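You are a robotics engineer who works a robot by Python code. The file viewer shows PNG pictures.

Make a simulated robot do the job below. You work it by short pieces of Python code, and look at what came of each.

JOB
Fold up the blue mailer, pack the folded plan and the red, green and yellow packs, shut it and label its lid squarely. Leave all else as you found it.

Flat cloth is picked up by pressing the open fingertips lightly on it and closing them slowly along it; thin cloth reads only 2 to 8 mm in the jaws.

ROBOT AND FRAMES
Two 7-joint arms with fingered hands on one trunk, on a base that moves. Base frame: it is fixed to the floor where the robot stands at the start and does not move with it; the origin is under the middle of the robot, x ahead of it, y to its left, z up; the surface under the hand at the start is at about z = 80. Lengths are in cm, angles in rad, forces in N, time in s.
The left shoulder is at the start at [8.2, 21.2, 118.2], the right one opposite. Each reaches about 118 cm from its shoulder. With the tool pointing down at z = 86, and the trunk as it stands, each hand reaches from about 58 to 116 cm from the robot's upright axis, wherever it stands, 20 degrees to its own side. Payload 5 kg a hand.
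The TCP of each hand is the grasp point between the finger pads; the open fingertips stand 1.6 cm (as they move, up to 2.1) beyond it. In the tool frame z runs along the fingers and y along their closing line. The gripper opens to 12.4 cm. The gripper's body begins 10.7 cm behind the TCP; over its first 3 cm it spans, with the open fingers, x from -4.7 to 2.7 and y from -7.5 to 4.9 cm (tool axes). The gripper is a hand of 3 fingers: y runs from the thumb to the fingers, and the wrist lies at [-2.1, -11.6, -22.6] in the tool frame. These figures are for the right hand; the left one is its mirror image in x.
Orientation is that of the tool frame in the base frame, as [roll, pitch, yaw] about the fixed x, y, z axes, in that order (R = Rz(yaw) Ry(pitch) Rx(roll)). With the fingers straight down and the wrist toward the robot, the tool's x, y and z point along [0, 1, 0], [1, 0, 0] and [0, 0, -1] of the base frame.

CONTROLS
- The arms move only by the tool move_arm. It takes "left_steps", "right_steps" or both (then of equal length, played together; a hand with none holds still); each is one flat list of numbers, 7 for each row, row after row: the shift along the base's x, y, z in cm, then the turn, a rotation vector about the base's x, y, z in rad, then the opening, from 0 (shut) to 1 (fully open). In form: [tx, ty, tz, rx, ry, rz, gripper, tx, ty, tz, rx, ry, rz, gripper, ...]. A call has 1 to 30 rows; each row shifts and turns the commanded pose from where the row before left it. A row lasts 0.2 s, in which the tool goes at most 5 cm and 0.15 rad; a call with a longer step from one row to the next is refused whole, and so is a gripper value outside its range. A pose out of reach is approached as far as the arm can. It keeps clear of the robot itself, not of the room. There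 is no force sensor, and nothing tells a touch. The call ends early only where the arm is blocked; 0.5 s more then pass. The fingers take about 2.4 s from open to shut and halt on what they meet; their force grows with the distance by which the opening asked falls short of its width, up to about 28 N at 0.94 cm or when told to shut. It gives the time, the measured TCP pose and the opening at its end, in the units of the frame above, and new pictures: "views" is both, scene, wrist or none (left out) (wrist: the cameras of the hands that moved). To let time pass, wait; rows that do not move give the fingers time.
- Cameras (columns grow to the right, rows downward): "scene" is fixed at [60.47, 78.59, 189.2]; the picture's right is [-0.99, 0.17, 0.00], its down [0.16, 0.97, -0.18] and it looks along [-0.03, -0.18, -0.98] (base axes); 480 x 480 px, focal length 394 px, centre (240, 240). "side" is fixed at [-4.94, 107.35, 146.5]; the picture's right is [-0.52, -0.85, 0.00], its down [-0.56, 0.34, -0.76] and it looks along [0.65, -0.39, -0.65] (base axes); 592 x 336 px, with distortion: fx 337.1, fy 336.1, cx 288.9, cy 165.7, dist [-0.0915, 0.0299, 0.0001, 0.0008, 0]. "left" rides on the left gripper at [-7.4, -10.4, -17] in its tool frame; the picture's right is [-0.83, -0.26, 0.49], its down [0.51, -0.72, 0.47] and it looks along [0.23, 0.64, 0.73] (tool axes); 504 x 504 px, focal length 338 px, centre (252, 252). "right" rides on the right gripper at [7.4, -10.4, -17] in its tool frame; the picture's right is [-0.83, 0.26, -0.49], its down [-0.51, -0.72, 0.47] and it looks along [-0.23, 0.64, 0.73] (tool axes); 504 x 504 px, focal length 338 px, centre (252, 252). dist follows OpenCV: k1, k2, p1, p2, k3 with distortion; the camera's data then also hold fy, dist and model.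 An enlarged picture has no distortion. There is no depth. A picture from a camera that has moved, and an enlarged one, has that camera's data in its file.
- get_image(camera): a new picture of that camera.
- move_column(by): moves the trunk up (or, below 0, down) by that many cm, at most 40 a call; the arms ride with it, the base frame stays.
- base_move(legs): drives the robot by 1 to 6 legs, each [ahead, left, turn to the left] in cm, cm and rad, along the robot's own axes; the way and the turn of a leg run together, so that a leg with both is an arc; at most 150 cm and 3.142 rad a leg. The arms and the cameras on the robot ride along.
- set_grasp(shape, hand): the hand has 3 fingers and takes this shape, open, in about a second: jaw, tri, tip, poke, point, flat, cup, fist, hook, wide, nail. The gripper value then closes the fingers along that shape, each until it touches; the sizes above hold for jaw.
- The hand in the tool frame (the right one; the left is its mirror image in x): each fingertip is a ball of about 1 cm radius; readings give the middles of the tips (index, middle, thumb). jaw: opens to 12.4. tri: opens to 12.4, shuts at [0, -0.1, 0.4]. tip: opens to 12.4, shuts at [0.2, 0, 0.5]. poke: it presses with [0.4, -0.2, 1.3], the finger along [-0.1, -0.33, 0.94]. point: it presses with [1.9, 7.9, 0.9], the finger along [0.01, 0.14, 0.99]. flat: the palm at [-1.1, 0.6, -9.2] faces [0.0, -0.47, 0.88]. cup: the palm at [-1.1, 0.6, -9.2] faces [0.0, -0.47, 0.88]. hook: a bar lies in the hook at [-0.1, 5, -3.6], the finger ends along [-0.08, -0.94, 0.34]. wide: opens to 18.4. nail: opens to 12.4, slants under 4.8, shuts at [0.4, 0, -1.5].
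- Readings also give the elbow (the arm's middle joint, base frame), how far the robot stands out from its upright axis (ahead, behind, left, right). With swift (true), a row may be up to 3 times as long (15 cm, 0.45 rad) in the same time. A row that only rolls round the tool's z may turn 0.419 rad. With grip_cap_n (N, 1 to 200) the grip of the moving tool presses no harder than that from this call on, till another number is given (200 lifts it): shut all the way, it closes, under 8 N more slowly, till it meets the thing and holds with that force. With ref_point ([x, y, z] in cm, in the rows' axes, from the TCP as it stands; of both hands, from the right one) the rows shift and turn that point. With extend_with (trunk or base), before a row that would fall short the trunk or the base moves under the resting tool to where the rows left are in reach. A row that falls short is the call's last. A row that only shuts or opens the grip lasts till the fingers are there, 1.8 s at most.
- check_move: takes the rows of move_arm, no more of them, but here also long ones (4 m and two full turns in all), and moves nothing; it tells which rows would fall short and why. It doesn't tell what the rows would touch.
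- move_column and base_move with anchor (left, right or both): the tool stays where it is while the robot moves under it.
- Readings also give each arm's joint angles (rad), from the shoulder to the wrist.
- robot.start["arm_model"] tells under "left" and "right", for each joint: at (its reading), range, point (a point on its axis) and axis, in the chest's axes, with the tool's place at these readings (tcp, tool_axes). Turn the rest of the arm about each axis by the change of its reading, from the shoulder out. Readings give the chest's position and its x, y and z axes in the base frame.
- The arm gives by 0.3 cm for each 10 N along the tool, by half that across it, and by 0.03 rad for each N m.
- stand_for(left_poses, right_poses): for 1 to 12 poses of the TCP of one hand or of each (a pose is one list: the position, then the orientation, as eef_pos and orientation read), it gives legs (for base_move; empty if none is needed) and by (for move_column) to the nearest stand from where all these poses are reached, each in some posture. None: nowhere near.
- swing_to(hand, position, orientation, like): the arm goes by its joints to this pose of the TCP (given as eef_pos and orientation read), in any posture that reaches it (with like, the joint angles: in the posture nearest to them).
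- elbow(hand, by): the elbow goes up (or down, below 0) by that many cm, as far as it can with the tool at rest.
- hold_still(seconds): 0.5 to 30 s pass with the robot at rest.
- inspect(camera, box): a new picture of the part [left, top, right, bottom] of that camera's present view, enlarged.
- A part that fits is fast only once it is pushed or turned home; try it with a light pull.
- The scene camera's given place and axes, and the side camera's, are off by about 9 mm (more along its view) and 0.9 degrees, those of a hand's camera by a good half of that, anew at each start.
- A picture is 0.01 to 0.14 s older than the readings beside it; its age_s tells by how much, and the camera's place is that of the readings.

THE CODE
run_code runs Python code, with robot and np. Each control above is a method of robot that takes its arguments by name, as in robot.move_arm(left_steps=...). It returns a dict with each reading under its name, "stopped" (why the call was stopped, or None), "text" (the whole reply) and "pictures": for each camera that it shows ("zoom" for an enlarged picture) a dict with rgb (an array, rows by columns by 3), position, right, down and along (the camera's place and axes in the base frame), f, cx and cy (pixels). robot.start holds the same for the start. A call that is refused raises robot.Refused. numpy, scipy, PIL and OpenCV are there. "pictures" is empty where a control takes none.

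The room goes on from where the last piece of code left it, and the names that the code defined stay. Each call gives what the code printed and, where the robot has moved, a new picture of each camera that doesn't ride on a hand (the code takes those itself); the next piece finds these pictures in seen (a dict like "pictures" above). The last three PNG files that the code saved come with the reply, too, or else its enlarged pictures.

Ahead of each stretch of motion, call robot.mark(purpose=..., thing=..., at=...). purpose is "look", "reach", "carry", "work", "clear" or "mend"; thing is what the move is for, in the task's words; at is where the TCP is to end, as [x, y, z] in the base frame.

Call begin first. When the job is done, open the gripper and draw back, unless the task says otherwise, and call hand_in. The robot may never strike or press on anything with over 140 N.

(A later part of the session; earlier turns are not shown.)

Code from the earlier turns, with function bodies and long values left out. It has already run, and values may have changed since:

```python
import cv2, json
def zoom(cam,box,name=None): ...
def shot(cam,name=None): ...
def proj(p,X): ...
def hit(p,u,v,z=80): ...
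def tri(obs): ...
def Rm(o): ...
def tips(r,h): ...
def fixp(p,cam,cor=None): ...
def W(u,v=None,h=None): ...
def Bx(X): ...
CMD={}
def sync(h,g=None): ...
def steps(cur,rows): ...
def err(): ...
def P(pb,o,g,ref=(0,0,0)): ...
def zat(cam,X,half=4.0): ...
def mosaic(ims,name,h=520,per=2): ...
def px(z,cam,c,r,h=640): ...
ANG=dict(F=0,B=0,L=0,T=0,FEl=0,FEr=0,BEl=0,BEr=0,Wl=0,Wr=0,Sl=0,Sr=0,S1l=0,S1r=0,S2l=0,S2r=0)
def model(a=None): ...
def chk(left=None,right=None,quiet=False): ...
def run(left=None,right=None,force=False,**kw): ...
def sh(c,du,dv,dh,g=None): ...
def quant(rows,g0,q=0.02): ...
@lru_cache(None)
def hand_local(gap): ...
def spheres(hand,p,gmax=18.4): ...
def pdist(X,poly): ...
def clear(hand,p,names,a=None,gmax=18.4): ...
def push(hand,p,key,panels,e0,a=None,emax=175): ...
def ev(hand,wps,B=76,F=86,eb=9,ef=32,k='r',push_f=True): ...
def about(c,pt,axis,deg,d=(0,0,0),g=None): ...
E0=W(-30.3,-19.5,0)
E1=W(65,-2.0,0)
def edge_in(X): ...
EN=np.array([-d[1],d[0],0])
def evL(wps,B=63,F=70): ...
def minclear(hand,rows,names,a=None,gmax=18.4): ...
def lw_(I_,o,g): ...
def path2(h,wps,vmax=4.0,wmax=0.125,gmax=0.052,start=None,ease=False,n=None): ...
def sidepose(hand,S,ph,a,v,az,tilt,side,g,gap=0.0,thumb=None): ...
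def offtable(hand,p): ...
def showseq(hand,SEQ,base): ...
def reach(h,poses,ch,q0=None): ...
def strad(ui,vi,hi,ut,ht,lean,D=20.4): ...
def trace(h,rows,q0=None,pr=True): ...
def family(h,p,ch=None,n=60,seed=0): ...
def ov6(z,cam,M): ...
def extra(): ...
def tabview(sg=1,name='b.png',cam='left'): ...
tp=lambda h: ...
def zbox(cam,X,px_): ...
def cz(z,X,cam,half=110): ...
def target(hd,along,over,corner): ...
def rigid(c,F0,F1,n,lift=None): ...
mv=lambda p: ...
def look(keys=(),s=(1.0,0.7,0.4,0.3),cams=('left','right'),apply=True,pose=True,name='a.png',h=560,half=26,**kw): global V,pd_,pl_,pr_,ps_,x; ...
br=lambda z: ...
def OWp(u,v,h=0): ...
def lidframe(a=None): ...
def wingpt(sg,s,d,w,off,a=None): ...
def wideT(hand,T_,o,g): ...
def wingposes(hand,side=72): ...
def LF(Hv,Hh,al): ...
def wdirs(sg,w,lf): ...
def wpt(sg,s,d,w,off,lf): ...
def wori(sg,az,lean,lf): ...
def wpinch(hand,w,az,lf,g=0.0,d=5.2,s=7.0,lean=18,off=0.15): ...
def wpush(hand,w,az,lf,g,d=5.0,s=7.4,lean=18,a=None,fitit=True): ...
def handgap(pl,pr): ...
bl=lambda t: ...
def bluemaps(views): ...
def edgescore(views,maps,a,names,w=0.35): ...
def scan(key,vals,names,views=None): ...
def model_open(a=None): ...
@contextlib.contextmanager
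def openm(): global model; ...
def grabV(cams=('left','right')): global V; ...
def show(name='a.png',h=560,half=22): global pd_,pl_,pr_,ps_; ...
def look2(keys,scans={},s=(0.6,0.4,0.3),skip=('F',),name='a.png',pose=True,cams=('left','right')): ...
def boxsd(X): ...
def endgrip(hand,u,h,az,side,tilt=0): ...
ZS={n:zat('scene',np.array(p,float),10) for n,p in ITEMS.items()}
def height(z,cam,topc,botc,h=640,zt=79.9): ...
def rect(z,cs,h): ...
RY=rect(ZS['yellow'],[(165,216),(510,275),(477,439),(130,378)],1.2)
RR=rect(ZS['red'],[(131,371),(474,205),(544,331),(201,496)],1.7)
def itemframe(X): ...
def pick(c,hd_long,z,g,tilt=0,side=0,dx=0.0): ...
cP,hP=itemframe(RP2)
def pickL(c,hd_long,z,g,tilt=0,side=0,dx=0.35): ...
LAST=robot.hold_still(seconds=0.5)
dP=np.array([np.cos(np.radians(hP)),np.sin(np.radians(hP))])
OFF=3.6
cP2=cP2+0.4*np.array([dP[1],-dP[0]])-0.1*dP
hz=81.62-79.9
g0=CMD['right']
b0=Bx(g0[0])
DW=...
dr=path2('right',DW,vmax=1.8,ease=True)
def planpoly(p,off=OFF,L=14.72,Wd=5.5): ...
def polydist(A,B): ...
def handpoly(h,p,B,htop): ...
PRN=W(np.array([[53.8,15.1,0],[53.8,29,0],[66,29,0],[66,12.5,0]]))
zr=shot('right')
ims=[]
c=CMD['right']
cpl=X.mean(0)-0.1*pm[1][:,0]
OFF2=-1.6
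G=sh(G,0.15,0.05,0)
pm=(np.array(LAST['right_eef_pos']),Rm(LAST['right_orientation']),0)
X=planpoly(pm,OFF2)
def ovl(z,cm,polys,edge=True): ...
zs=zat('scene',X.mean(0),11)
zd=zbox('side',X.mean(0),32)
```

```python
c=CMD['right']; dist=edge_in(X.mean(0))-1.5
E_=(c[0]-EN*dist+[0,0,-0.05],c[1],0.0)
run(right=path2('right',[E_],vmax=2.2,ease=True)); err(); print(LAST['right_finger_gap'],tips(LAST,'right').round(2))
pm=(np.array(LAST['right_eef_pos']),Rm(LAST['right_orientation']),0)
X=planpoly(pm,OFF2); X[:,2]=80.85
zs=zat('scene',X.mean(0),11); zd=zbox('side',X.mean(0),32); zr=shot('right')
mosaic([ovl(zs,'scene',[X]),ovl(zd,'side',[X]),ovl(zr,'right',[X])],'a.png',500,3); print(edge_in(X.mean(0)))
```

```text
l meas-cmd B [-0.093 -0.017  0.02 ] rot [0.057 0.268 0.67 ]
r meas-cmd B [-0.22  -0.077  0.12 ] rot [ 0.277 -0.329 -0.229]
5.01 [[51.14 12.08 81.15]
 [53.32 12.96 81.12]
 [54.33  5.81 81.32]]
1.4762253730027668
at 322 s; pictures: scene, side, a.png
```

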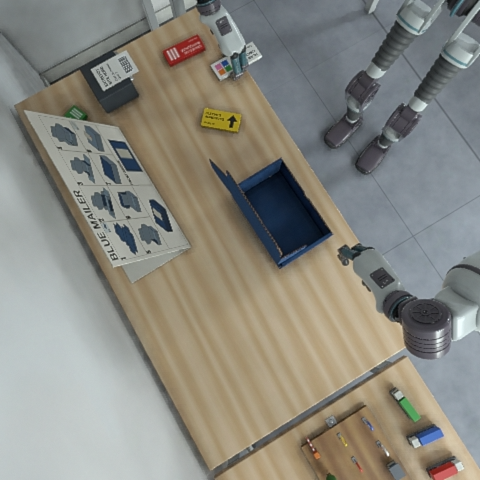

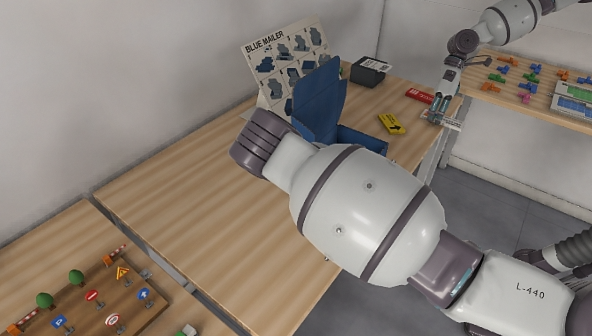

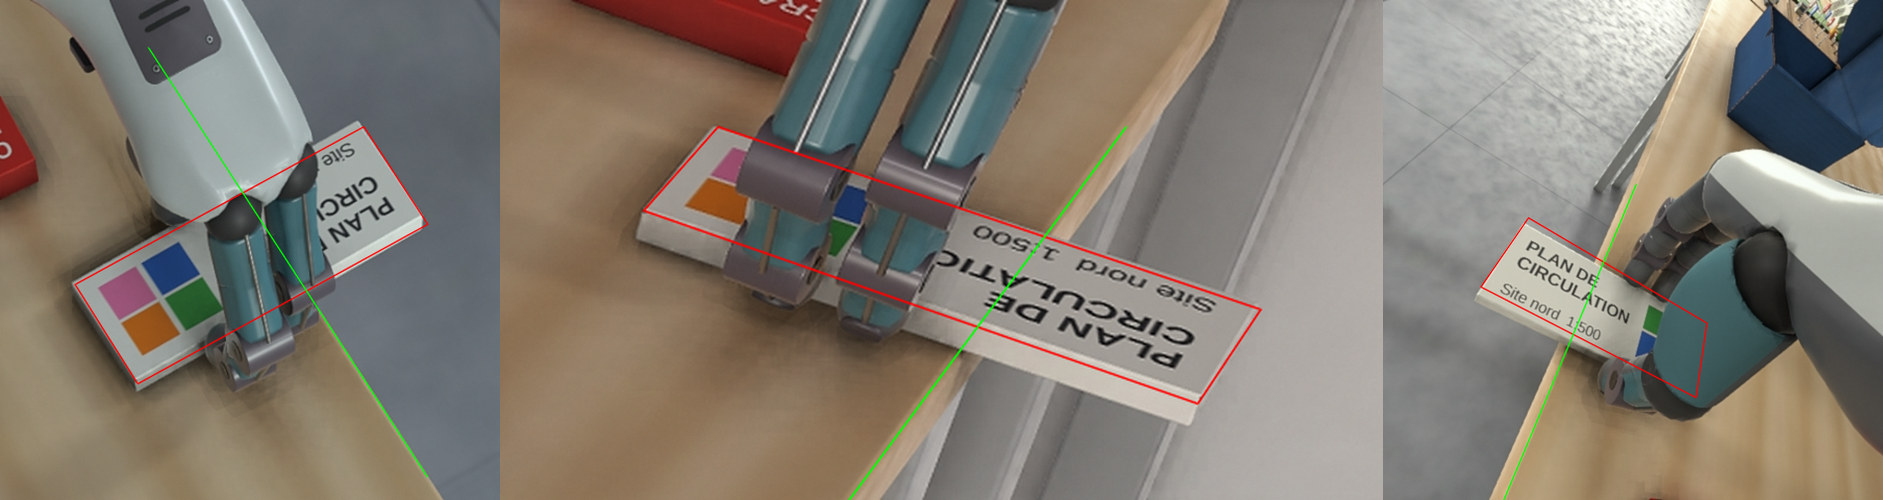

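```python
c=CMD['right']; cpl=X.mean(0); OFF3=4.4
G=(np.array([cpl[0],cpl[1],80.9])+OFF3*c[1][:,0],c[1],0.37); G=sh(G,0.3,0.05,0)
robot.mark(purpose='reach',thing='folded plan',at=[float(v) for v in G[0]])
run(right=[sh(c,0,0,0,0.37)],grip_cap_n=12); print(LAST['right_finger_gap'])
run(right=path2('right',[sh(G,0,0.2,0.85)],vmax=2.2,ease=True)+[sh(G,0,0,0.3),G]); err(); print(tips(LAST,'right').round(2),edge_in(tips(LAST,'right')).round(2))
run(right=[sh(G,0,0,0,0.0)],grip_cap_n=12); err(); print(LAST['right_finger_gap'],tips(LAST,'right').round(2))
zd=zbox('side',X.mean(0),32); zr=zat('right',X.mean(0),9)
mosaic([ovl(zd,'side',[X]),ovl(zr,'right',[X])],'a.png',600,3)
```

```text
6.77
l meas-cmd B [-0.082  0.01   0.03 ] rot [0.057 0.268 0.67 ]
r meas-cmd B [-0.239 -0.105 -0.09 ] rot [ 0.168 -0.153 -0.057]
[[45.1  10.86 80.3 ]
 [47.35 11.78 80.21]
 [49.02  2.83 80.45]] [-3.77 -1.34 -2.95]
l meas-cmd B [-0.085  0.001  0.03 ] rot [0.057 0.268 0.67 ]
r meas-cmd B [-0.231 -0.087 -0.05 ] rot [ 0.168 -0.153 -0.057]
4.96 [[45.57  9.83 80.32]
 [47.67 10.85 80.33]
 [48.78  3.57 80.49]]
at 327 s; pictures: scene, side, a.png
```

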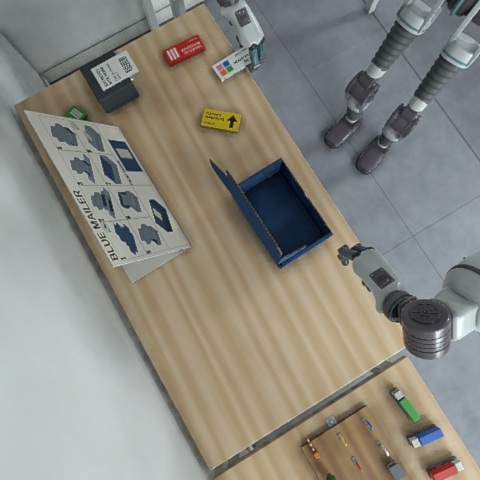

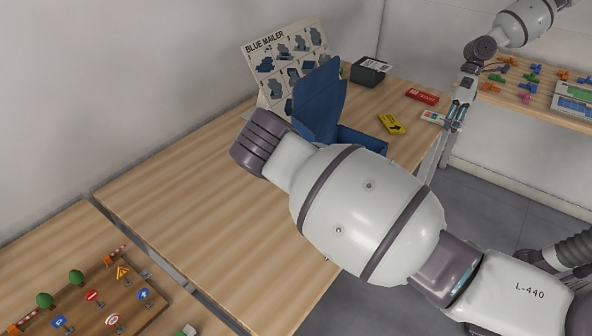

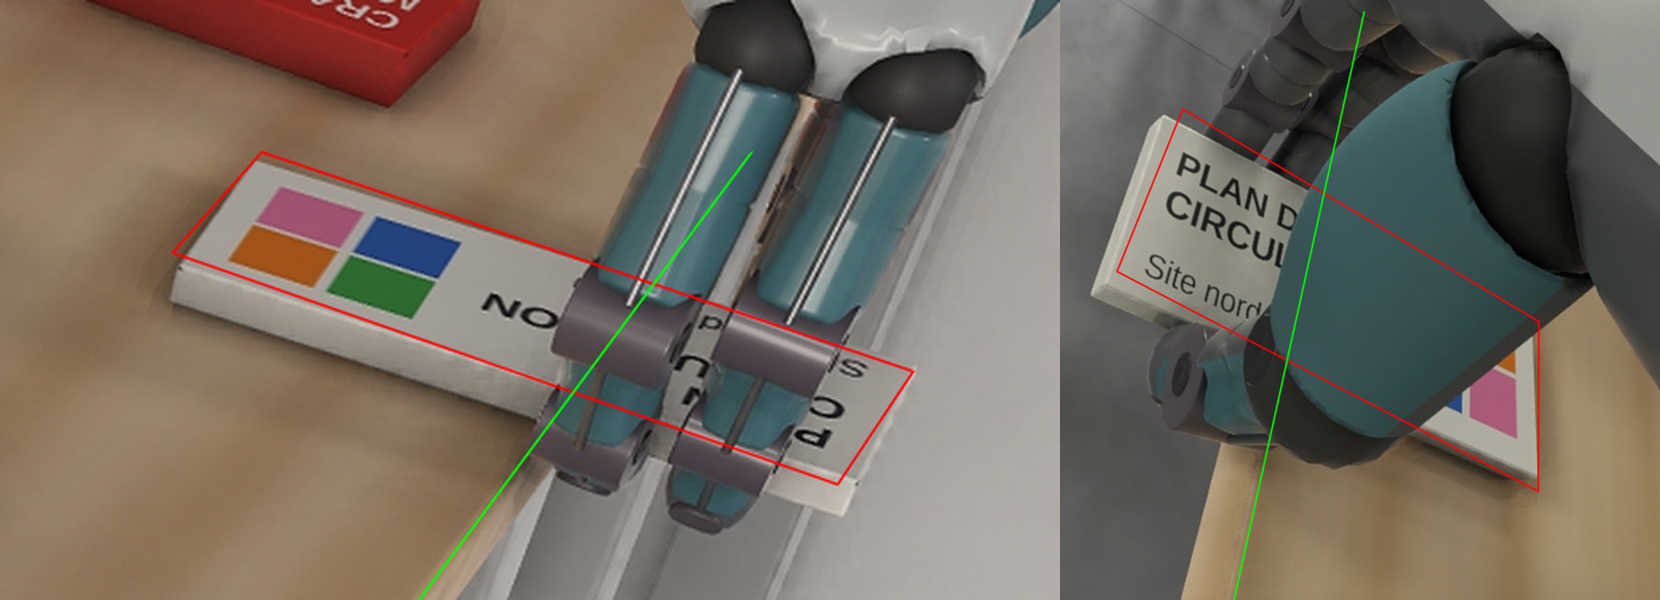

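```python
c=CMD['right']
robot.mark(purpose='carry',thing='folded plan',at=[float(v) for v in W(-4,-0.8,1.8)])
run(right=[sh(c,0,0,0.5),sh(c,0,0.2,1.3),sh(c,-0.3,1.2,2.4),sh(c,-0.8,2.5,3.6)]); err(); print(LAST['right_finger_gap'],LAST['right_fingertips'])
pm=(np.array(LAST['right_eef_pos']),Rm(LAST['right_orientation']),0)
X=planpoly(pm,OFF3-0.25); X[:,2]=pm[0][2]
zs=zat('scene',X.mean(0),11); zd=zbox('side',X.mean(0),32); zr=zat('right',X.mean(0),9)
mosaic([ovl(zs,'scene',[X],0),ovl(zd,'side',[X],0),ovl(zr,'right',[X],0)],'a.png',500,3)
```

```text
l meas-cmd B [-0.216  0.077 -0.06 ] rot [-0.057  0.268  0.67 ]
r meas-cmd B [ 0.148 -0.143  0.15 ] rot [-0.12  -0.203  0.001]
4.86 [[0.74, 3.29, 0.52], [-1.59, 3.49, 0.52], [-0.05, -3.71, 0.37]]
at 328 s; pictures: scene, side, a.png
```

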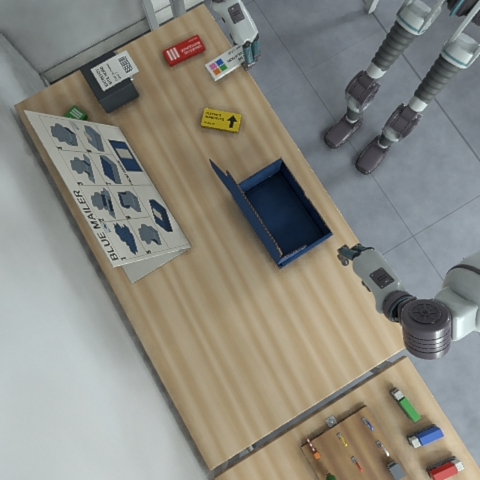

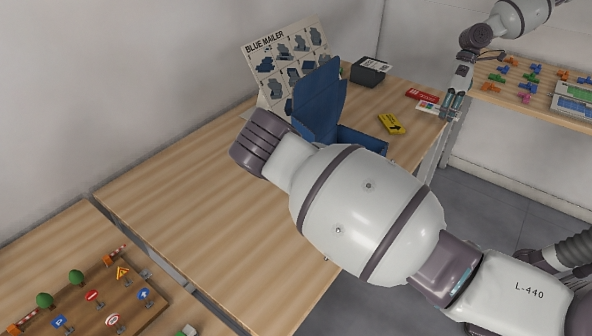

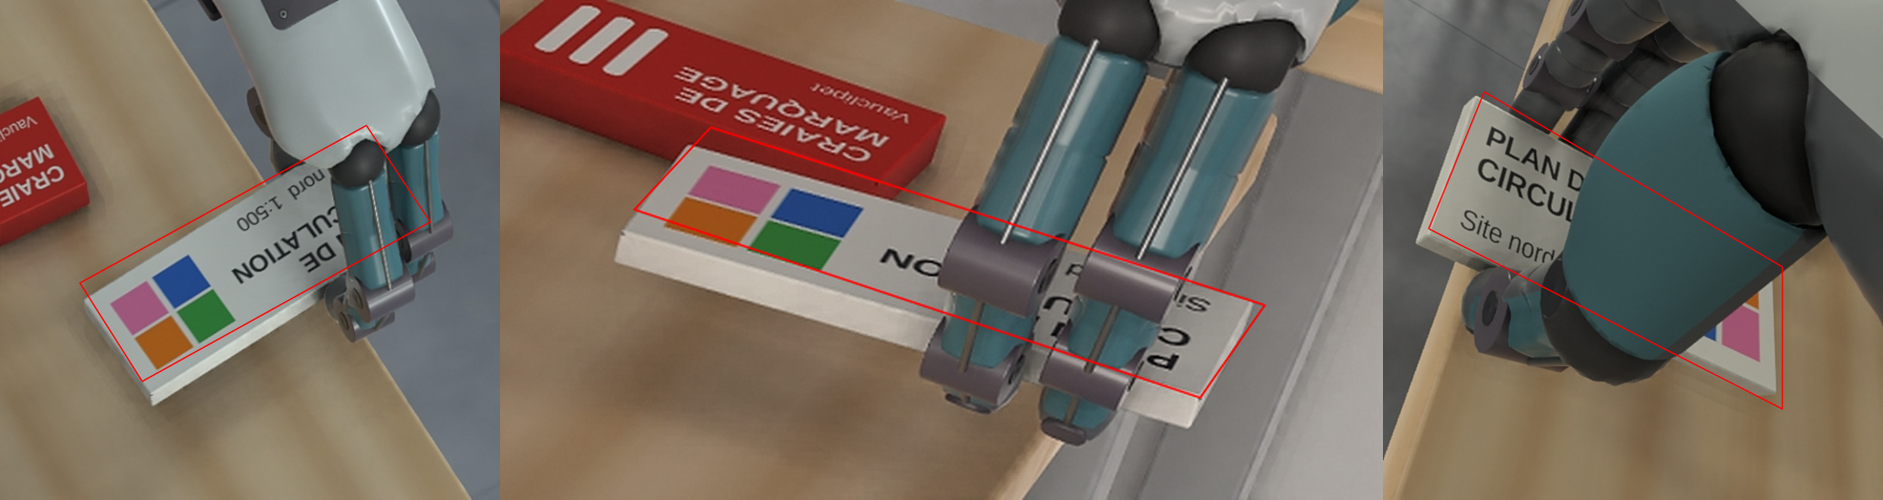

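```python
look2(['L','Wl','B','F'],{'Wl':(60,110,['Wl'])},skip=(),cams=('left','right'),name='b.png')
c=CMD['right']
PP=P((-4.3,-1.0,1.85),(-3,0,0),0.0)
cw=[P((40,-12,9),(70,0,0),0),P((24,-8,13),(32,0,0),0),P((4,-3,13.2),(0,0,0),0),sh(PP,0.4,0,9.5),sh(PP,0,0,4)]
rows=path2('right',cw,vmax=3.2,wmax=0.11,ease=True)
def planpts(p,off,L=14.72,Wd=5.5):
    Y=planpoly(p,off,L,Wd); return Bx(np.vstack([Y[i]+np.linspace(0,1,8)[:,None]*(Y[(i+1)%4]-Y[i]) for i in range(4)]))-[0,0,0.9]
M=model(); print(len(rows),minclear('right',rows+[PP],['F','B','L','Sr','S2r','S2l','Wr','Wl']),min(handgap(CMD['left'],p) for p in rows+[PP]))
print({n:round(min(pdist(planpts(p,4.2),M[n])[0].min() for p in rows+[PP]),1) for n in['F','B','L','Sr','S2r','S2l','Wr','Wl']})
print(chk(right=rows+[PP]))
```

```text
Wl 76.0 [74. 84.] 62 44
fit n 871 med 0.093 d [-0.133  0.046  0.308] {'L': (6.0, 0.2), 'Wl': (76.8, 0.3), 'B': (83.2, 0.2), 'F': (90.7, 0.2)} sd [0.013 0.01  0.05 ]
21 {'F': (2.48, 'tbase', 21), 'B': (4.07, 'iprox', 21), 'L': (4.46, 'iprox', 20), 'Sr': (3.61, 'idist', 12), 'S2r': (3.62, 'mdist', 13), 'S2l': (5.28, 'iprox', 21), 'Wr': (7.68, 'mprox', 14), 'Wl': (5.71, 'palm', 20)} (2.9, 'iprox', 'cam')
{'F': 3.3, 'B': 5.9, 'L': 6.8, 'Sr': 3.9, 'S2r': 4.0, 'S2l': 4.0, 'Wr': 8.0, 'Wl': 5.8}
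CHECK: every row is in reach
True
at 328 s; pictures: scene, side, b.png
```

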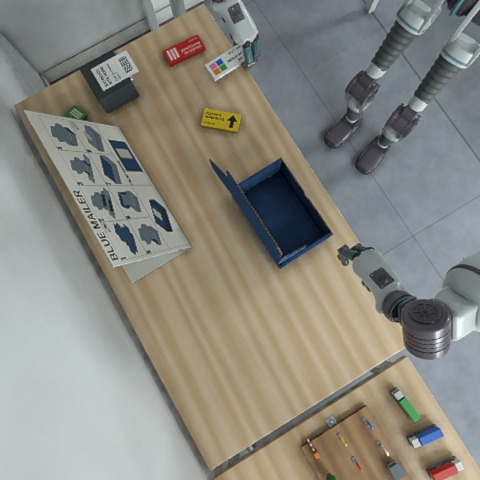

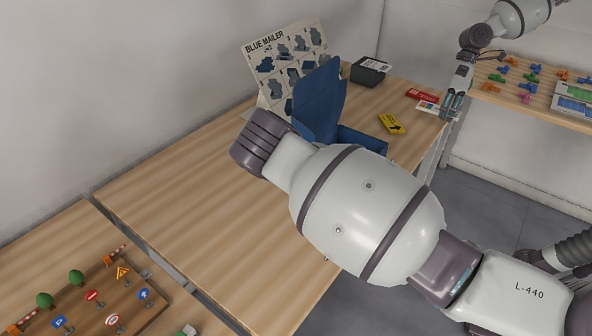

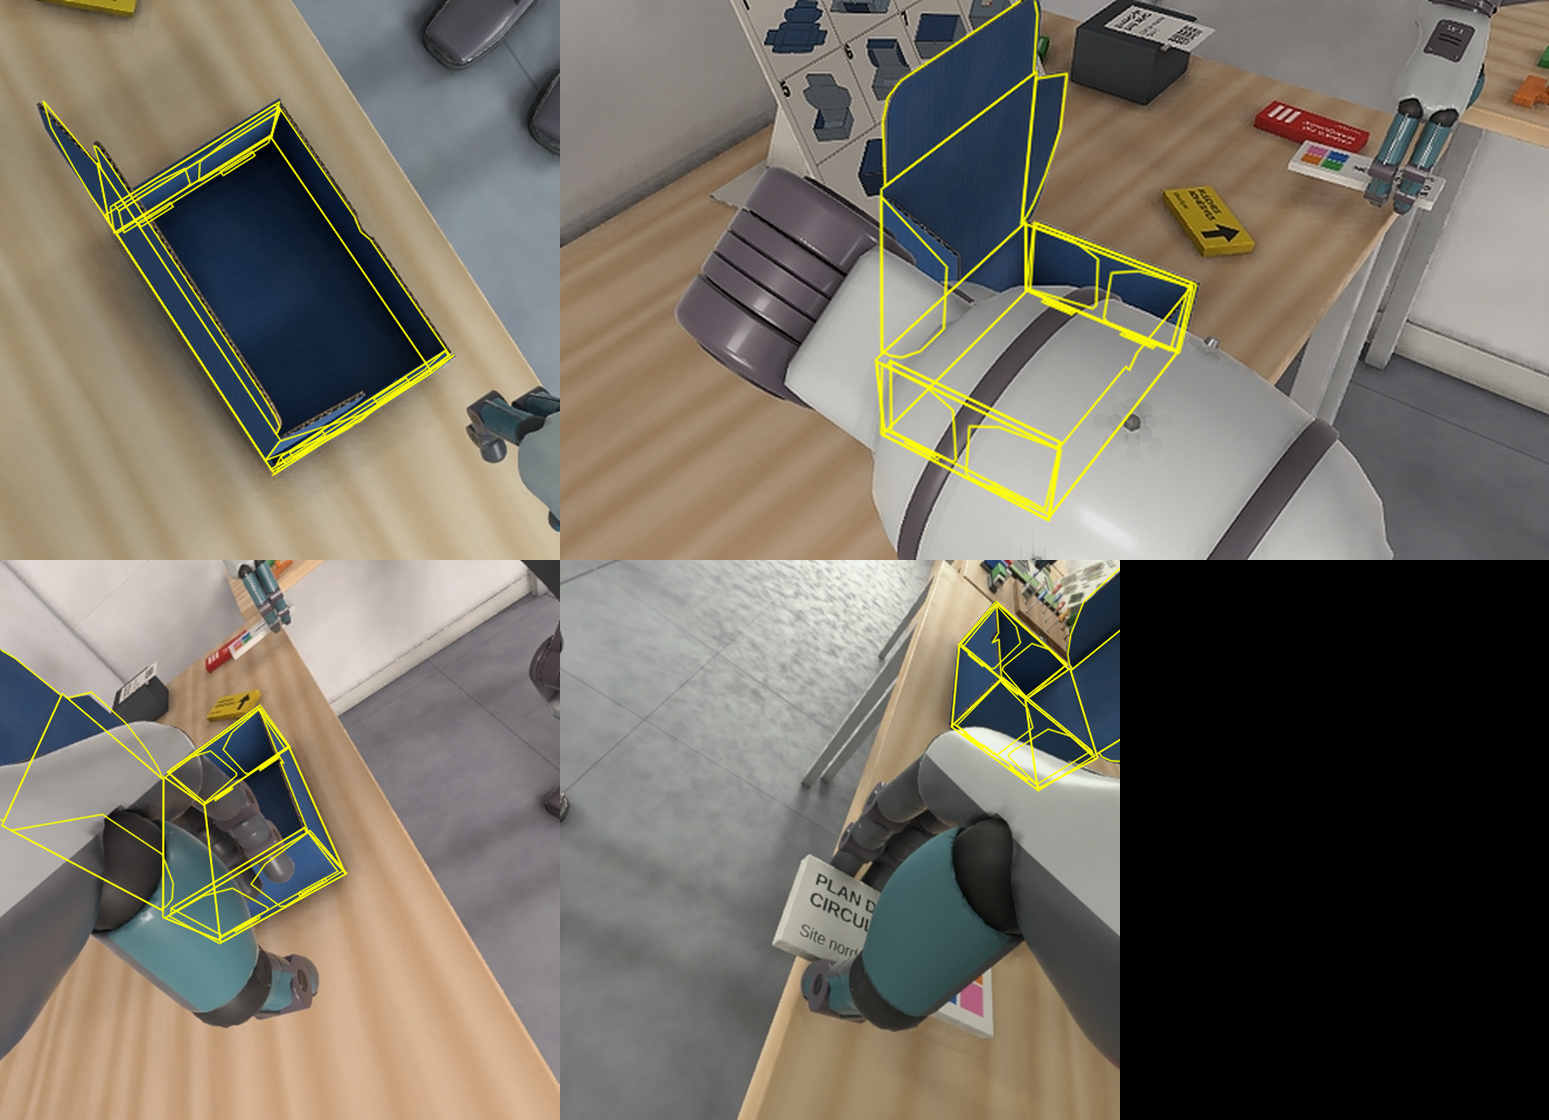

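```python
ANG.update(Wl=88)
PP=P((-3.4,-0.8,1.85),(-3,0,0),0.0)
cw=[P((40,-12,9),(70,0,0),0),P((24,-8,13),(32,0,0),0),P((5,-3,13.2),(0,0,0),0),sh(PP,0.4,0,9.5),sh(PP,0,0,2.5)]
rows=path2('right',cw,vmax=3.2,wmax=0.11,ease=True)+[sh(PP,0,0,1.2),sh(PP,0,0,0.4),PP]
run(right=rows); err(); print(LAST['right_finger_gap'],Bx(tips(LAST,'right')).round(2))
zs=zat('scene',W(0,0,1),15); zr=shot('right'); zl=zat('left',W(0,0,2),15)
mosaic([br(zs),br(zr),br(zl)],'a.png',600,3)
```

```text
l meas-cmd B [-0.083 -0.097 -0.05 ] rot [0.059 0.267 0.67 ]
r meas-cmd B [-0.086  0.158  0.09 ] rot [ 0.154  0.107 -0.076]
4.82 [[-4.05  2.68  1.43]
 [-1.62  2.65  1.43]
 [-3.82 -4.34  1.51]]
at 333 s; pictures: scene, side, a.png
```

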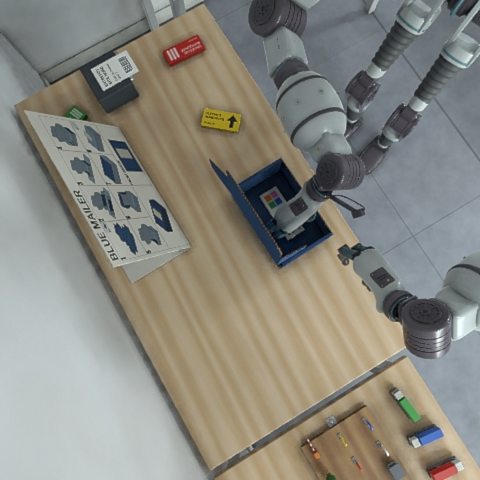

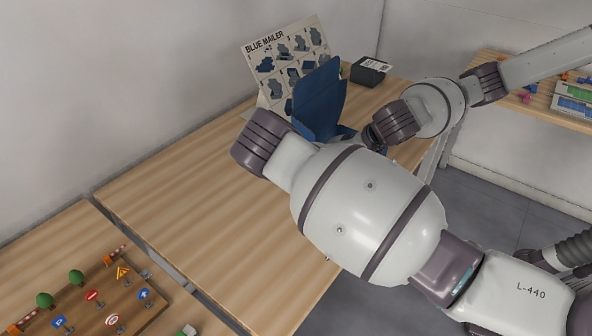

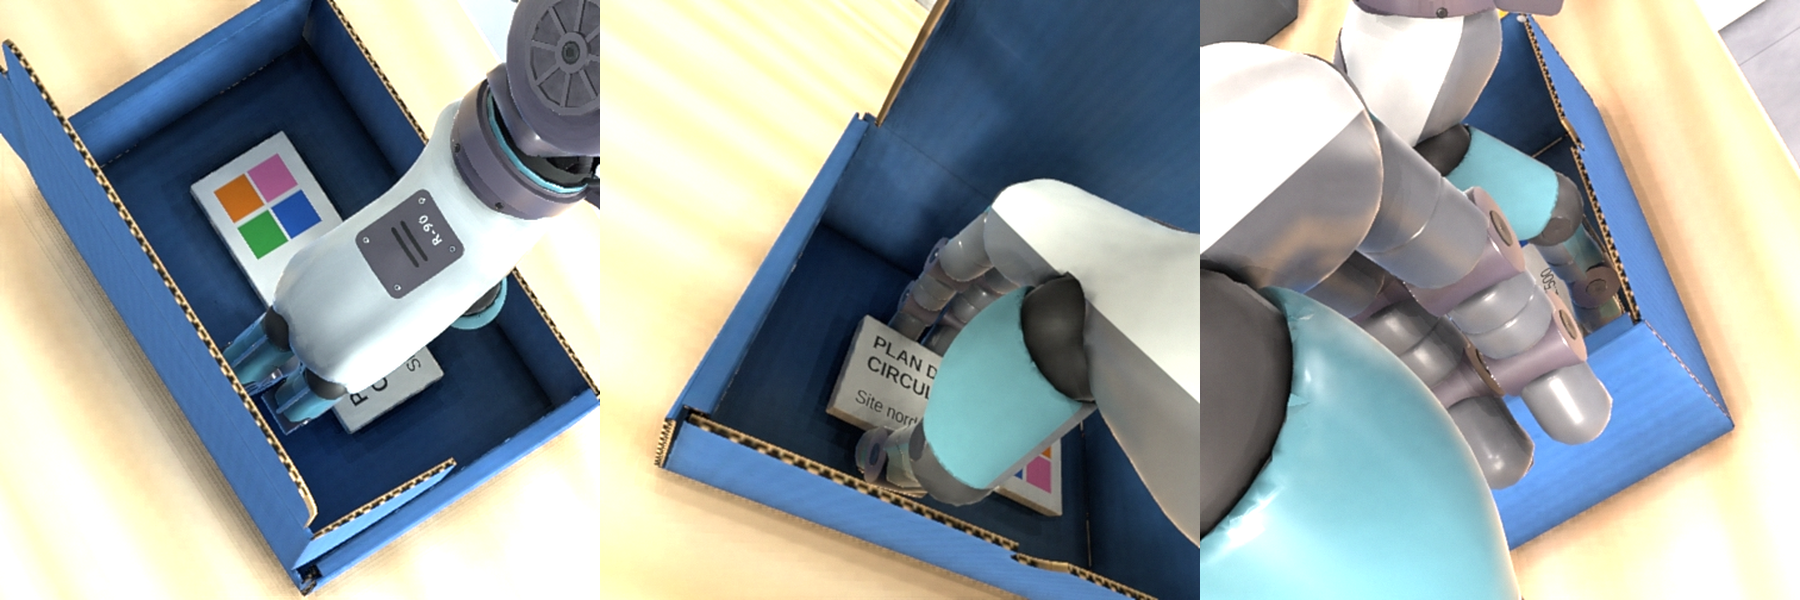

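```python
RR=rect(ZS['red'],[(131,371),(474,205),(544,331),(201,496)],1.65); cR,hR=itemframe(RR); print(cR,hR)
c=CMD['right']; GR=0.39
robot.mark(purpose='clear',thing='folded plan',at=[float(v) for v in sh(c,2,0,11)[0]])
run(right=[sh(c,0,0,0.08,0.34)]); print(LAST['right_finger_gap'])
c=CMD['right']; HR=pick(cR,hR,84.6,GR,dx=0.35)
rw=[sh(c,0,-0.2,5),sh(c,1.5,-0.8,10.3),P((20,-7,13.5),(25,0,0),0.36),P((45,-6,11),(68,0,0),GR),sh(HR,-1,0,1.8),HR]
rows=path2('right',rw,vmax=4.0,wmax=0.12,ease=True); print(len(rows),minclear('right',rows,['F','B','L','Sr','S2r','Wr','Wl']))
robot.mark(purpose='reach',thing='red pack',at=[float(v) for v in pick(cR,hR,81.65,GR,dx=0.35)[0]])
run(right=quant(rows,0.34)); err(); print(LAST['right_finger_gap'])
zs=zat('scene',W(0,0,1),15); zr=zat('right',RR.mean(0),9); zd=zbox('side',RR.mean(0),30)
mosaic([br(zs),ovl(zr,'right',[RR],0),ovl(zd,'side',[RR],0)],'a.png',500,3)
```

```text
[[73.0, 1.8, 81.6], [61.7, -1.8, 81.6], [60.2, 2.8, 81.6], [71.5, 6.4, 81.6]] [11.95  4.89 11.86  4.83]
[66.592  2.325] -162.3057993618267
6.75
20 {'F': (1.41, 'tdist', 1), 'B': (2.16, 'iprox', 0), 'L': (2.19, 'iprox', 0), 'Sr': (3.89, 'mdist', 6), 'S2r': (3.88, 'mdist', 6), 'Wr': (6.32, 'mprox', 5), 'Wl': (5.33, 'palm', 0)}
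l meas-cmd B [-0.259 -0.077  0.09 ] rot [0.059 0.267 0.67 ]
r meas-cmd B [-0.06  -0.114 -0.06 ] rot [ 0.049 -0.096 -0.013]
6.99
at 339 s; pictures: scene, side, a.png
```

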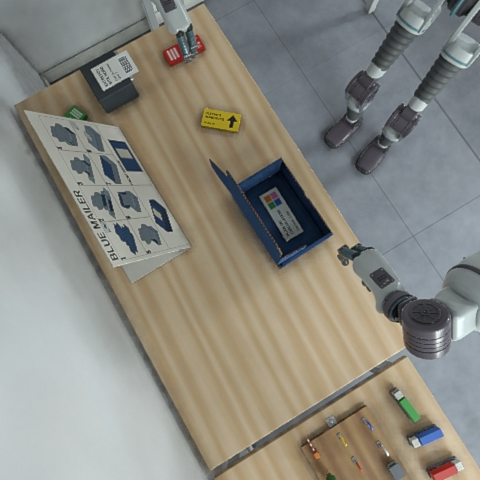

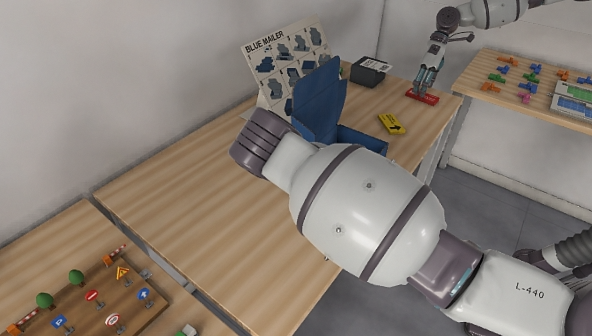

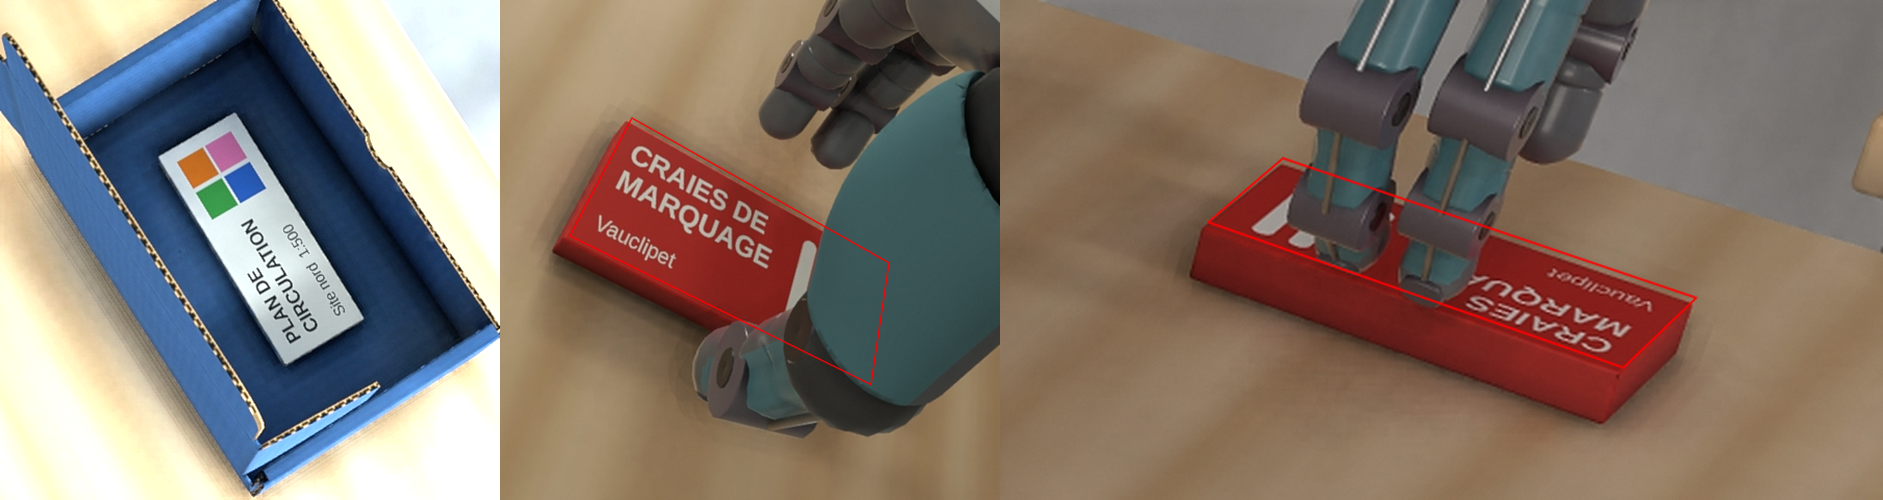

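```python
RPB=np.array([hit(*px(zs,'scene',*c_,500),81.05) for c_ in[(159,154),(237,112),(363,317),(285,363)]]); print(Bx(RPB).round(2),Bx(RPB.mean(0)).round(2))
G=pick(cR,hR,81.65,GR,dx=0.35); G=sh(G,0.1,0.1,0)
run(right=[sh(G,0,0,1.6),sh(G,0,0,0.4),G,sh(G,0,0,0,0.0)],grip_cap_n=12); err(); print(LAST['right_finger_gap'],tips(LAST,'right').round(2)); zG=LAST['right_eef_pos'][2]
assert 3.9<LAST['right_finger_gap']<5.2
robot.mark(purpose='carry',thing='red pack',at=[float(v) for v in W(0.7,-0.8,2.9)])
c=CMD['right']
run(right=[sh(c,0,0,0.4),sh(c,0,0,1.2),sh(c,-0.3,0,2.4)]); err(); print(LAST['right_finger_gap'],tips(LAST,'right').round(2))
zr=zat('right',RR.mean(0)+[0,0,2],9); zd=zbox('side',RR.mean(0)+[0,0,1],30)
mosaic([ovl(zr,'right',[RR],0),ovl(zd,'side',[RR],0)],'a.png',500,3)
```

```text
[[ 8.16  1.37  1.15]
 [ 7.8  -4.05  1.15]
 [-6.83 -3.39  1.15]
 [-6.64  2.05  1.15]] [ 0.62 -1.01  1.15]
l meas-cmd B [-0.246 -0.072  0.06 ] rot [0.059 0.267 0.67 ]
r meas-cmd B [-0.158 -0.106  0.16 ] rot [ 0.044 -0.153 -0.071]
4.41 [[64.6   4.91 81.25]
 [66.86  5.69 81.33]
 [67.28 -1.06 81.42]]
l meas-cmd B [-0.254 -0.091  0.05 ] rot [0.059 0.267 0.67 ]
r meas-cmd B [-0.203 -0.179  0.06 ] rot [ 0.039 -0.21  -0.071]
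4.38 [[64.25  5.15 83.63]
 [66.66  5.98 83.63]
 [67.08 -0.77 83.72]]
at 343 s; pictures: scene, side, a.png
```

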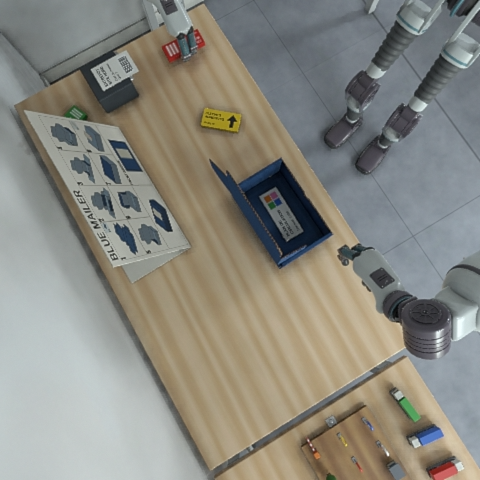

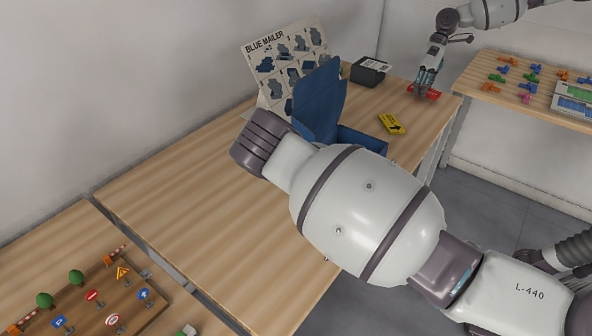

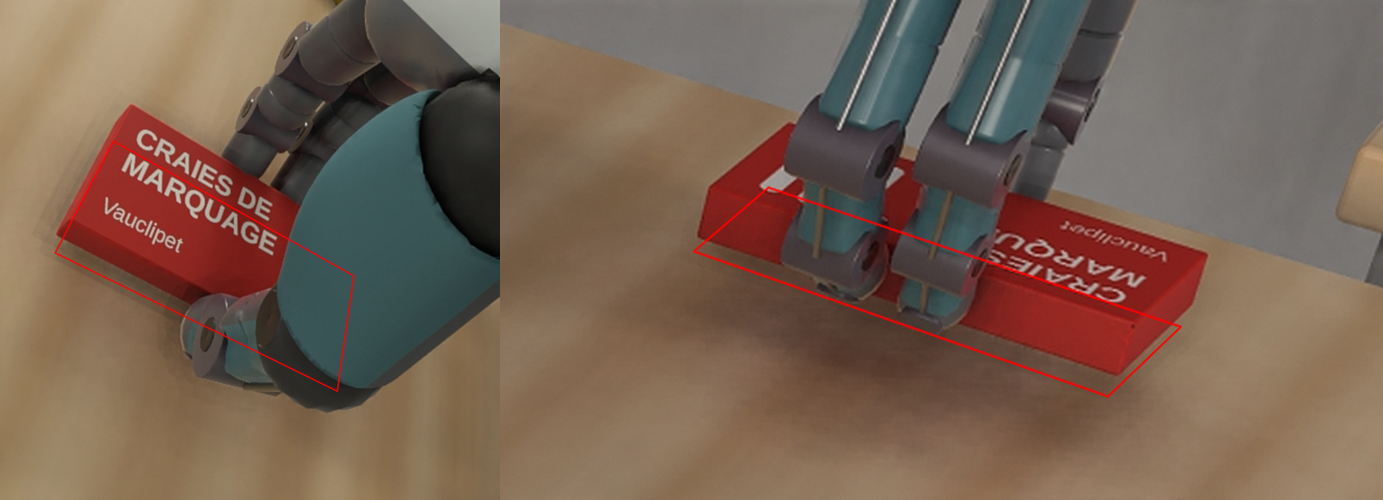

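```python
PP=P((0.3,-1.1,zG-79.9+1.1),(-2.7,0,0),0.0)
cw=[P((52,-4.5,9),(75,0,0),0),P((28,-6,13.5),(33,0,0),0),P((7,-2.5,13.5),(0,0,0),0),sh(PP,0.4,0,8.5),sh(PP,0,0,2.5)]
rows=path2('right',cw,vmax=3.6,wmax=0.11,ease=True)+[sh(PP,0,0,1.2),sh(PP,0,0,0.4),PP]
print({n:round(min(pdist(planpts(p,0.35,12,4.9)-[0,0,0.9],M[n])[0].min() for p in rows),1) for n in['F','B','L','Sr','S2r','S2l','Wr','Wl']})
run(right=rows); err(); print(LAST['right_finger_gap'],Bx(tips(LAST,'right')).round(2))
zs=zat('scene',W(0,0,1),15); zr=shot('right')
z1=zoom('scene',[10,90,90,170]); z2=zoom('scene',[60,85,140,165]); z3=zoom('side',[285,0,355,40])
mosaic([br(zs),br(zr)],'a.png',600,3); mosaic([z1['rgb'],z2['rgb'],z3['rgb']],'b.png',480,3)
```

```text
{'F': 3.7, 'B': 6.3, 'L': 7.1, 'Sr': 3.6, 'S2r': 3.6, 'S2l': 6.1, 'Wr': 8.3, 'Wl': 8.0}
l meas-cmd B [-0.229 -0.057  0.09 ] rot [0.059 0.267 0.67 ]
r meas-cmd B [ 0.011 -0.002  0.12 ] rot [ 0.026 -0.173  0.025]
4.38 [[-0.46  1.95  2.66]
 [ 2.09  1.89  2.67]
 [ 0.14 -4.59  2.73]]
at 348 s; pictures: scene, side, a.png, b.png
```

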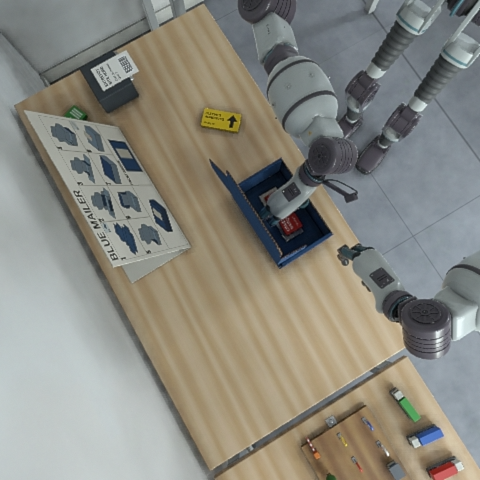

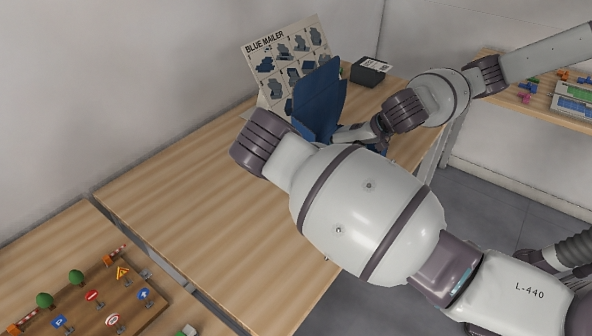

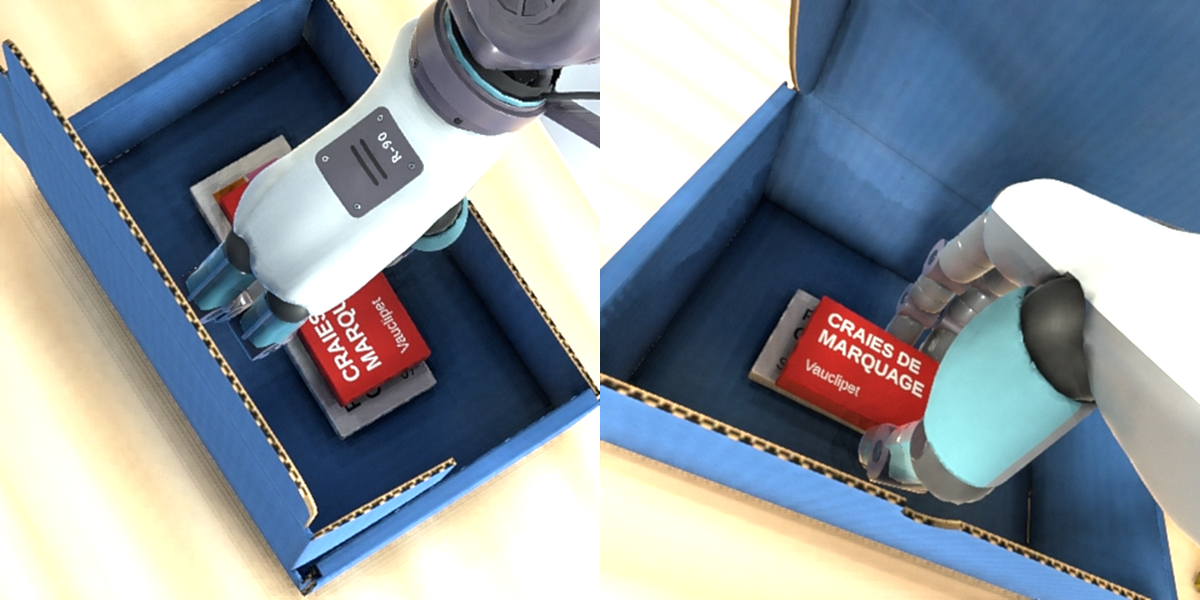

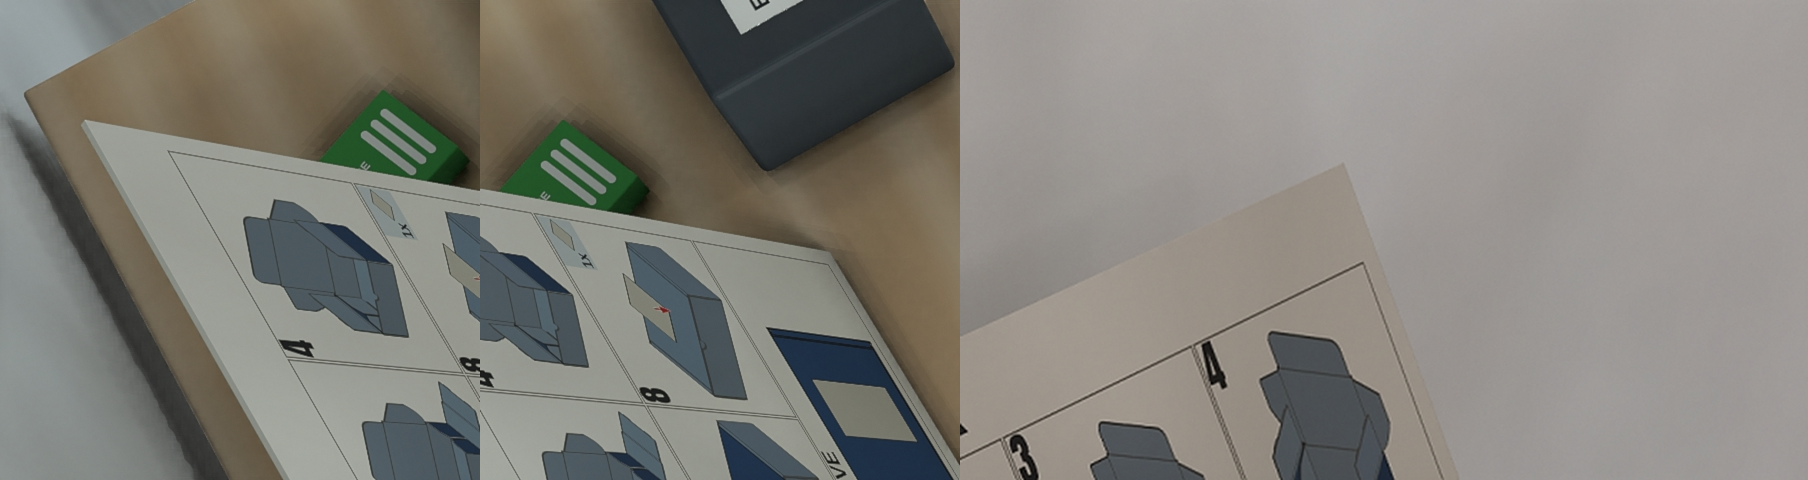

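```python
BTR,e_=tri([px(z1,'scene',87,121,480),px(z3,'side',1344-960,162,480)]); BBR=hit(*px(z2,'scene',831-480,252,480),80.3)
print('board TR',BTR.round(1),e_,Bx(BTR).round(1),'BR',BBR.round(1),Bx(BBR).round(1))
pb1=hit(*px(z2,'scene',768-480,171,480),80.0); pb2=hit(*px(z2,'scene',954-480,66,480),80.0); print('printer',Bx(pb1).round(1),Bx(pb2).round(1))
print('table corner',Bx(hit(*px(z1,'scene',25,95,480),80)).round(1))
RG=rect(ZS['green'],[(268,244),(385,332),(338,385),(170,357)],1.6); print(Bx(RG).round(1))
d1=RG[3]-RG[0]; d2=RG[2]-RG[1]; s_=RG[1]-RG[0]; print([np.degrees(np.arctan2(d[1],d[0])).round(1) for d in(d1,d2,s_)])
hG=np.degrees(np.arctan2(s_[1],s_[0]))-90; dG=np.array([np.cos(np.radians(hG)),np.sin(np.radians(hG))])
cG=RG[:2,:2].mean(0)+5.6*dG; print(cG,hG,Bx(np.array([*cG,80])).round(1))
BOARD=Bx(np.array([BBR,BTR,BTR+(OWp(25.4,14.5)-BBR),OWp(25.4,14.5)]))
def boardclear(p,h='right'):
    X,r,N=spheres(h,p); d,C=pdist(X,BOARD); d=d-r-0.3; j=d.argmin(); return round(d[j],1),str(N[j])
for nm,f_ in(('width',lambda z,t:pick(cG,hG,z,0.37,tilt=t,dx=0.35)),('length',lambda z,t:pickL(cG,hG,z,0.72,tilt=t))):
    print(nm,[boardclear(f_(z,0)) for z in(81.6,85,90,95,100)],robot.check_move(right_steps=steps(CMD['right'],[f_(81.6,0)]))['text'][:300])
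```

```text
board TR [103.4  28.5 106.3] [0.05284515518927297, 0.05284515518927483] [48.6 39.8 26.4] BR [89.5 22.8 80.3] [48.5 24.8  0.4]
printer [54.1 25.3  0.1] [53.9 14.7  0.1]
table corner [71.7 47.9  0.1]
[[101.3, 14.2, 81.5], [98.0, 17.8, 81.5], [99.6, 19.3, 81.5], [104.7, 17.4, 81.5]] [4.89 2.22 5.44 4.71]
[[61.  32.4  1.6]
 [56.4 30.7  1.6]
 [55.7 32.8  1.6]
 [59.4 36.8  1.6]]
[43.1, 42.1, 132.6]
[103.771  19.803] 42.61786374514202 [56.8 36.8  0.1]
width [(4.0, 'iprox'), (2.6, 'iprox'), (1.3, 'iprox'), (0.3, 'mprox'), (0.9, 'mmid')] right hand would fall short: row 1 (row 1: the arm is stretched; short by 17.5 cm and 0.506 rad; no clear posture reaches the last pose from here; it does with the base 14.1 cm ahead and -14.1 to the left and the trunk moved by -15.0; with extend_with the robot looks for a place from which the rows 
length [(5.6, 'palm'), (5.0, 'palm'), (4.3, 'palm'), (3.9, 'palm'), (3.8, 'iprox')] right hand would fall short: row 1 (row 1: the arm is stretched; short by 1.3 cm and 0.0 rad; the last pose is in reach with the trunk moved by -5.0 cm; with extend_with the robot looks for a place from which the rows are in reach)
right fingertips at the last pose, as now bent (base frame): [[105.0
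at 348 s; pictures: scene, side
```

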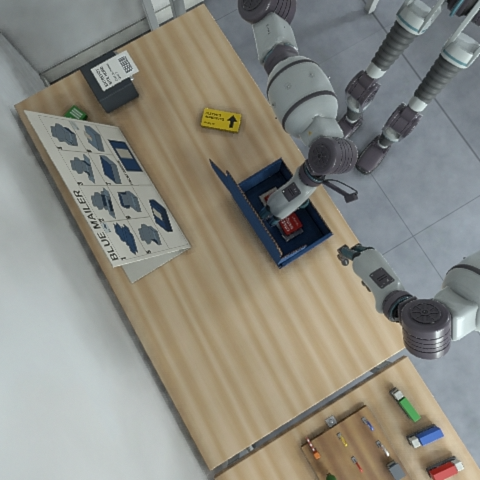

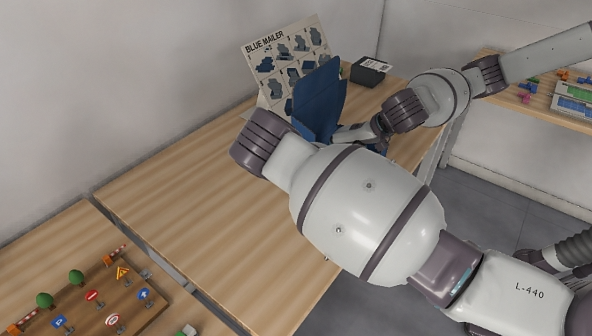

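```python
c=CMD['right']
run(right=[sh(c,0,0,-0.12)]); err()
robot.mark(purpose='clear',thing='red pack',at=[float(v) for v in sh(c,2,0,10)[0]])
c=CMD['right']; run(right=[sh(c,0,0,0,0.32)]); print(LAST['right_finger_gap'])
c=CMD['right']; GG=0.75
HG=pickL(cG,hG,79.9+20,GG); HG=sh(HG,1.5,-10,0)
rw=[sh(c,0,-0.2,4.5),sh(c,1.5,-1.0,9.5),P((22,-5,16),(5,0,0),0.45),P((45,8,19),(14,0,0),0.68),HG]
rows=path2('right',rw,vmax=4.2,ease=True); print(len(rows),minclear('right',rows,['F','B','L','Sr','S2r','Wr','Wl']),min(boardclear(p) for p in rows))
robot.mark(purpose='reach',thing='green pack',at=[float(v) for v in pickL(cG,hG,81.5,GG)[0]])
run(right=quant(rows,0.32)); err(); print(LAST['right_finger_gap'])
LAST=robot.move_column(by=-7,anchor='left'); print(LAST['stopped'],LAST['text'][:150]); sync('right'); print(Bx(CMD['right'][0]),LAST['trunk travel left (down, up)']); err()
zs=zat('scene',W(0,0,1),15); zr=shot('right')
GX=np.array([[*(cG+a*5.6*dG+b*2.44*np.array([-dG[1],dG[0]])),81.45] for a,b in((-1,-1),(-1,1),(1,1),(1,-1))])
mosaic([br(zs),ovl(zr,'right',[GX],0),ovl(zat('right',GX.mean(0),10),'right',[GX],0)],'a.png',600,3)
```

```text
l meas-cmd B [-0.222 -0.093  0.07 ] rot [0.059 0.267 0.67 ]
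r meas-cmd B [-0.002 -0.007  0.23 ] rot [ 0.026 -0.173  0.025]
5.87
21 {'F': (1.45, 'tprox', 0), 'B': (2.71, 'iprox', 0), 'L': (2.6, 'iprox', 0), 'Sr': (5.29, 'mdist', 4), 'S2r': (5.1, 'mdist', 4), 'Wr': (5.12, 'mprox', 4), 'Wl': (9.03, 'palm', 0)} (4.7, 'imid')
l meas-cmd B [-0.257 -0.046  0.08 ] rot [0.059 0.267 0.67 ]
r meas-cmd B [-0.3   -0.043 -0.04 ] rot [-0.272  0.145 -0.092]
13.14
None time_s: 356.6
left_eef_pos: [33.31, 76.81, 94.5]
left_orientation: [3.059, -0.001, 0.396]
left_finger_gap: 4.59
left_shape: wide
left_fingertips: [[-0
[57.943 26.553 12.95 ] [-43.7, 12.7]
l meas-cmd B [-0.202 -0.069  0.   ] rot [0.059 0.267 0.67 ]
r meas-cmd B [0. 0. 0.] rot [0. 0. 0.]
at 357 s; pictures: scene, side, a.png
```

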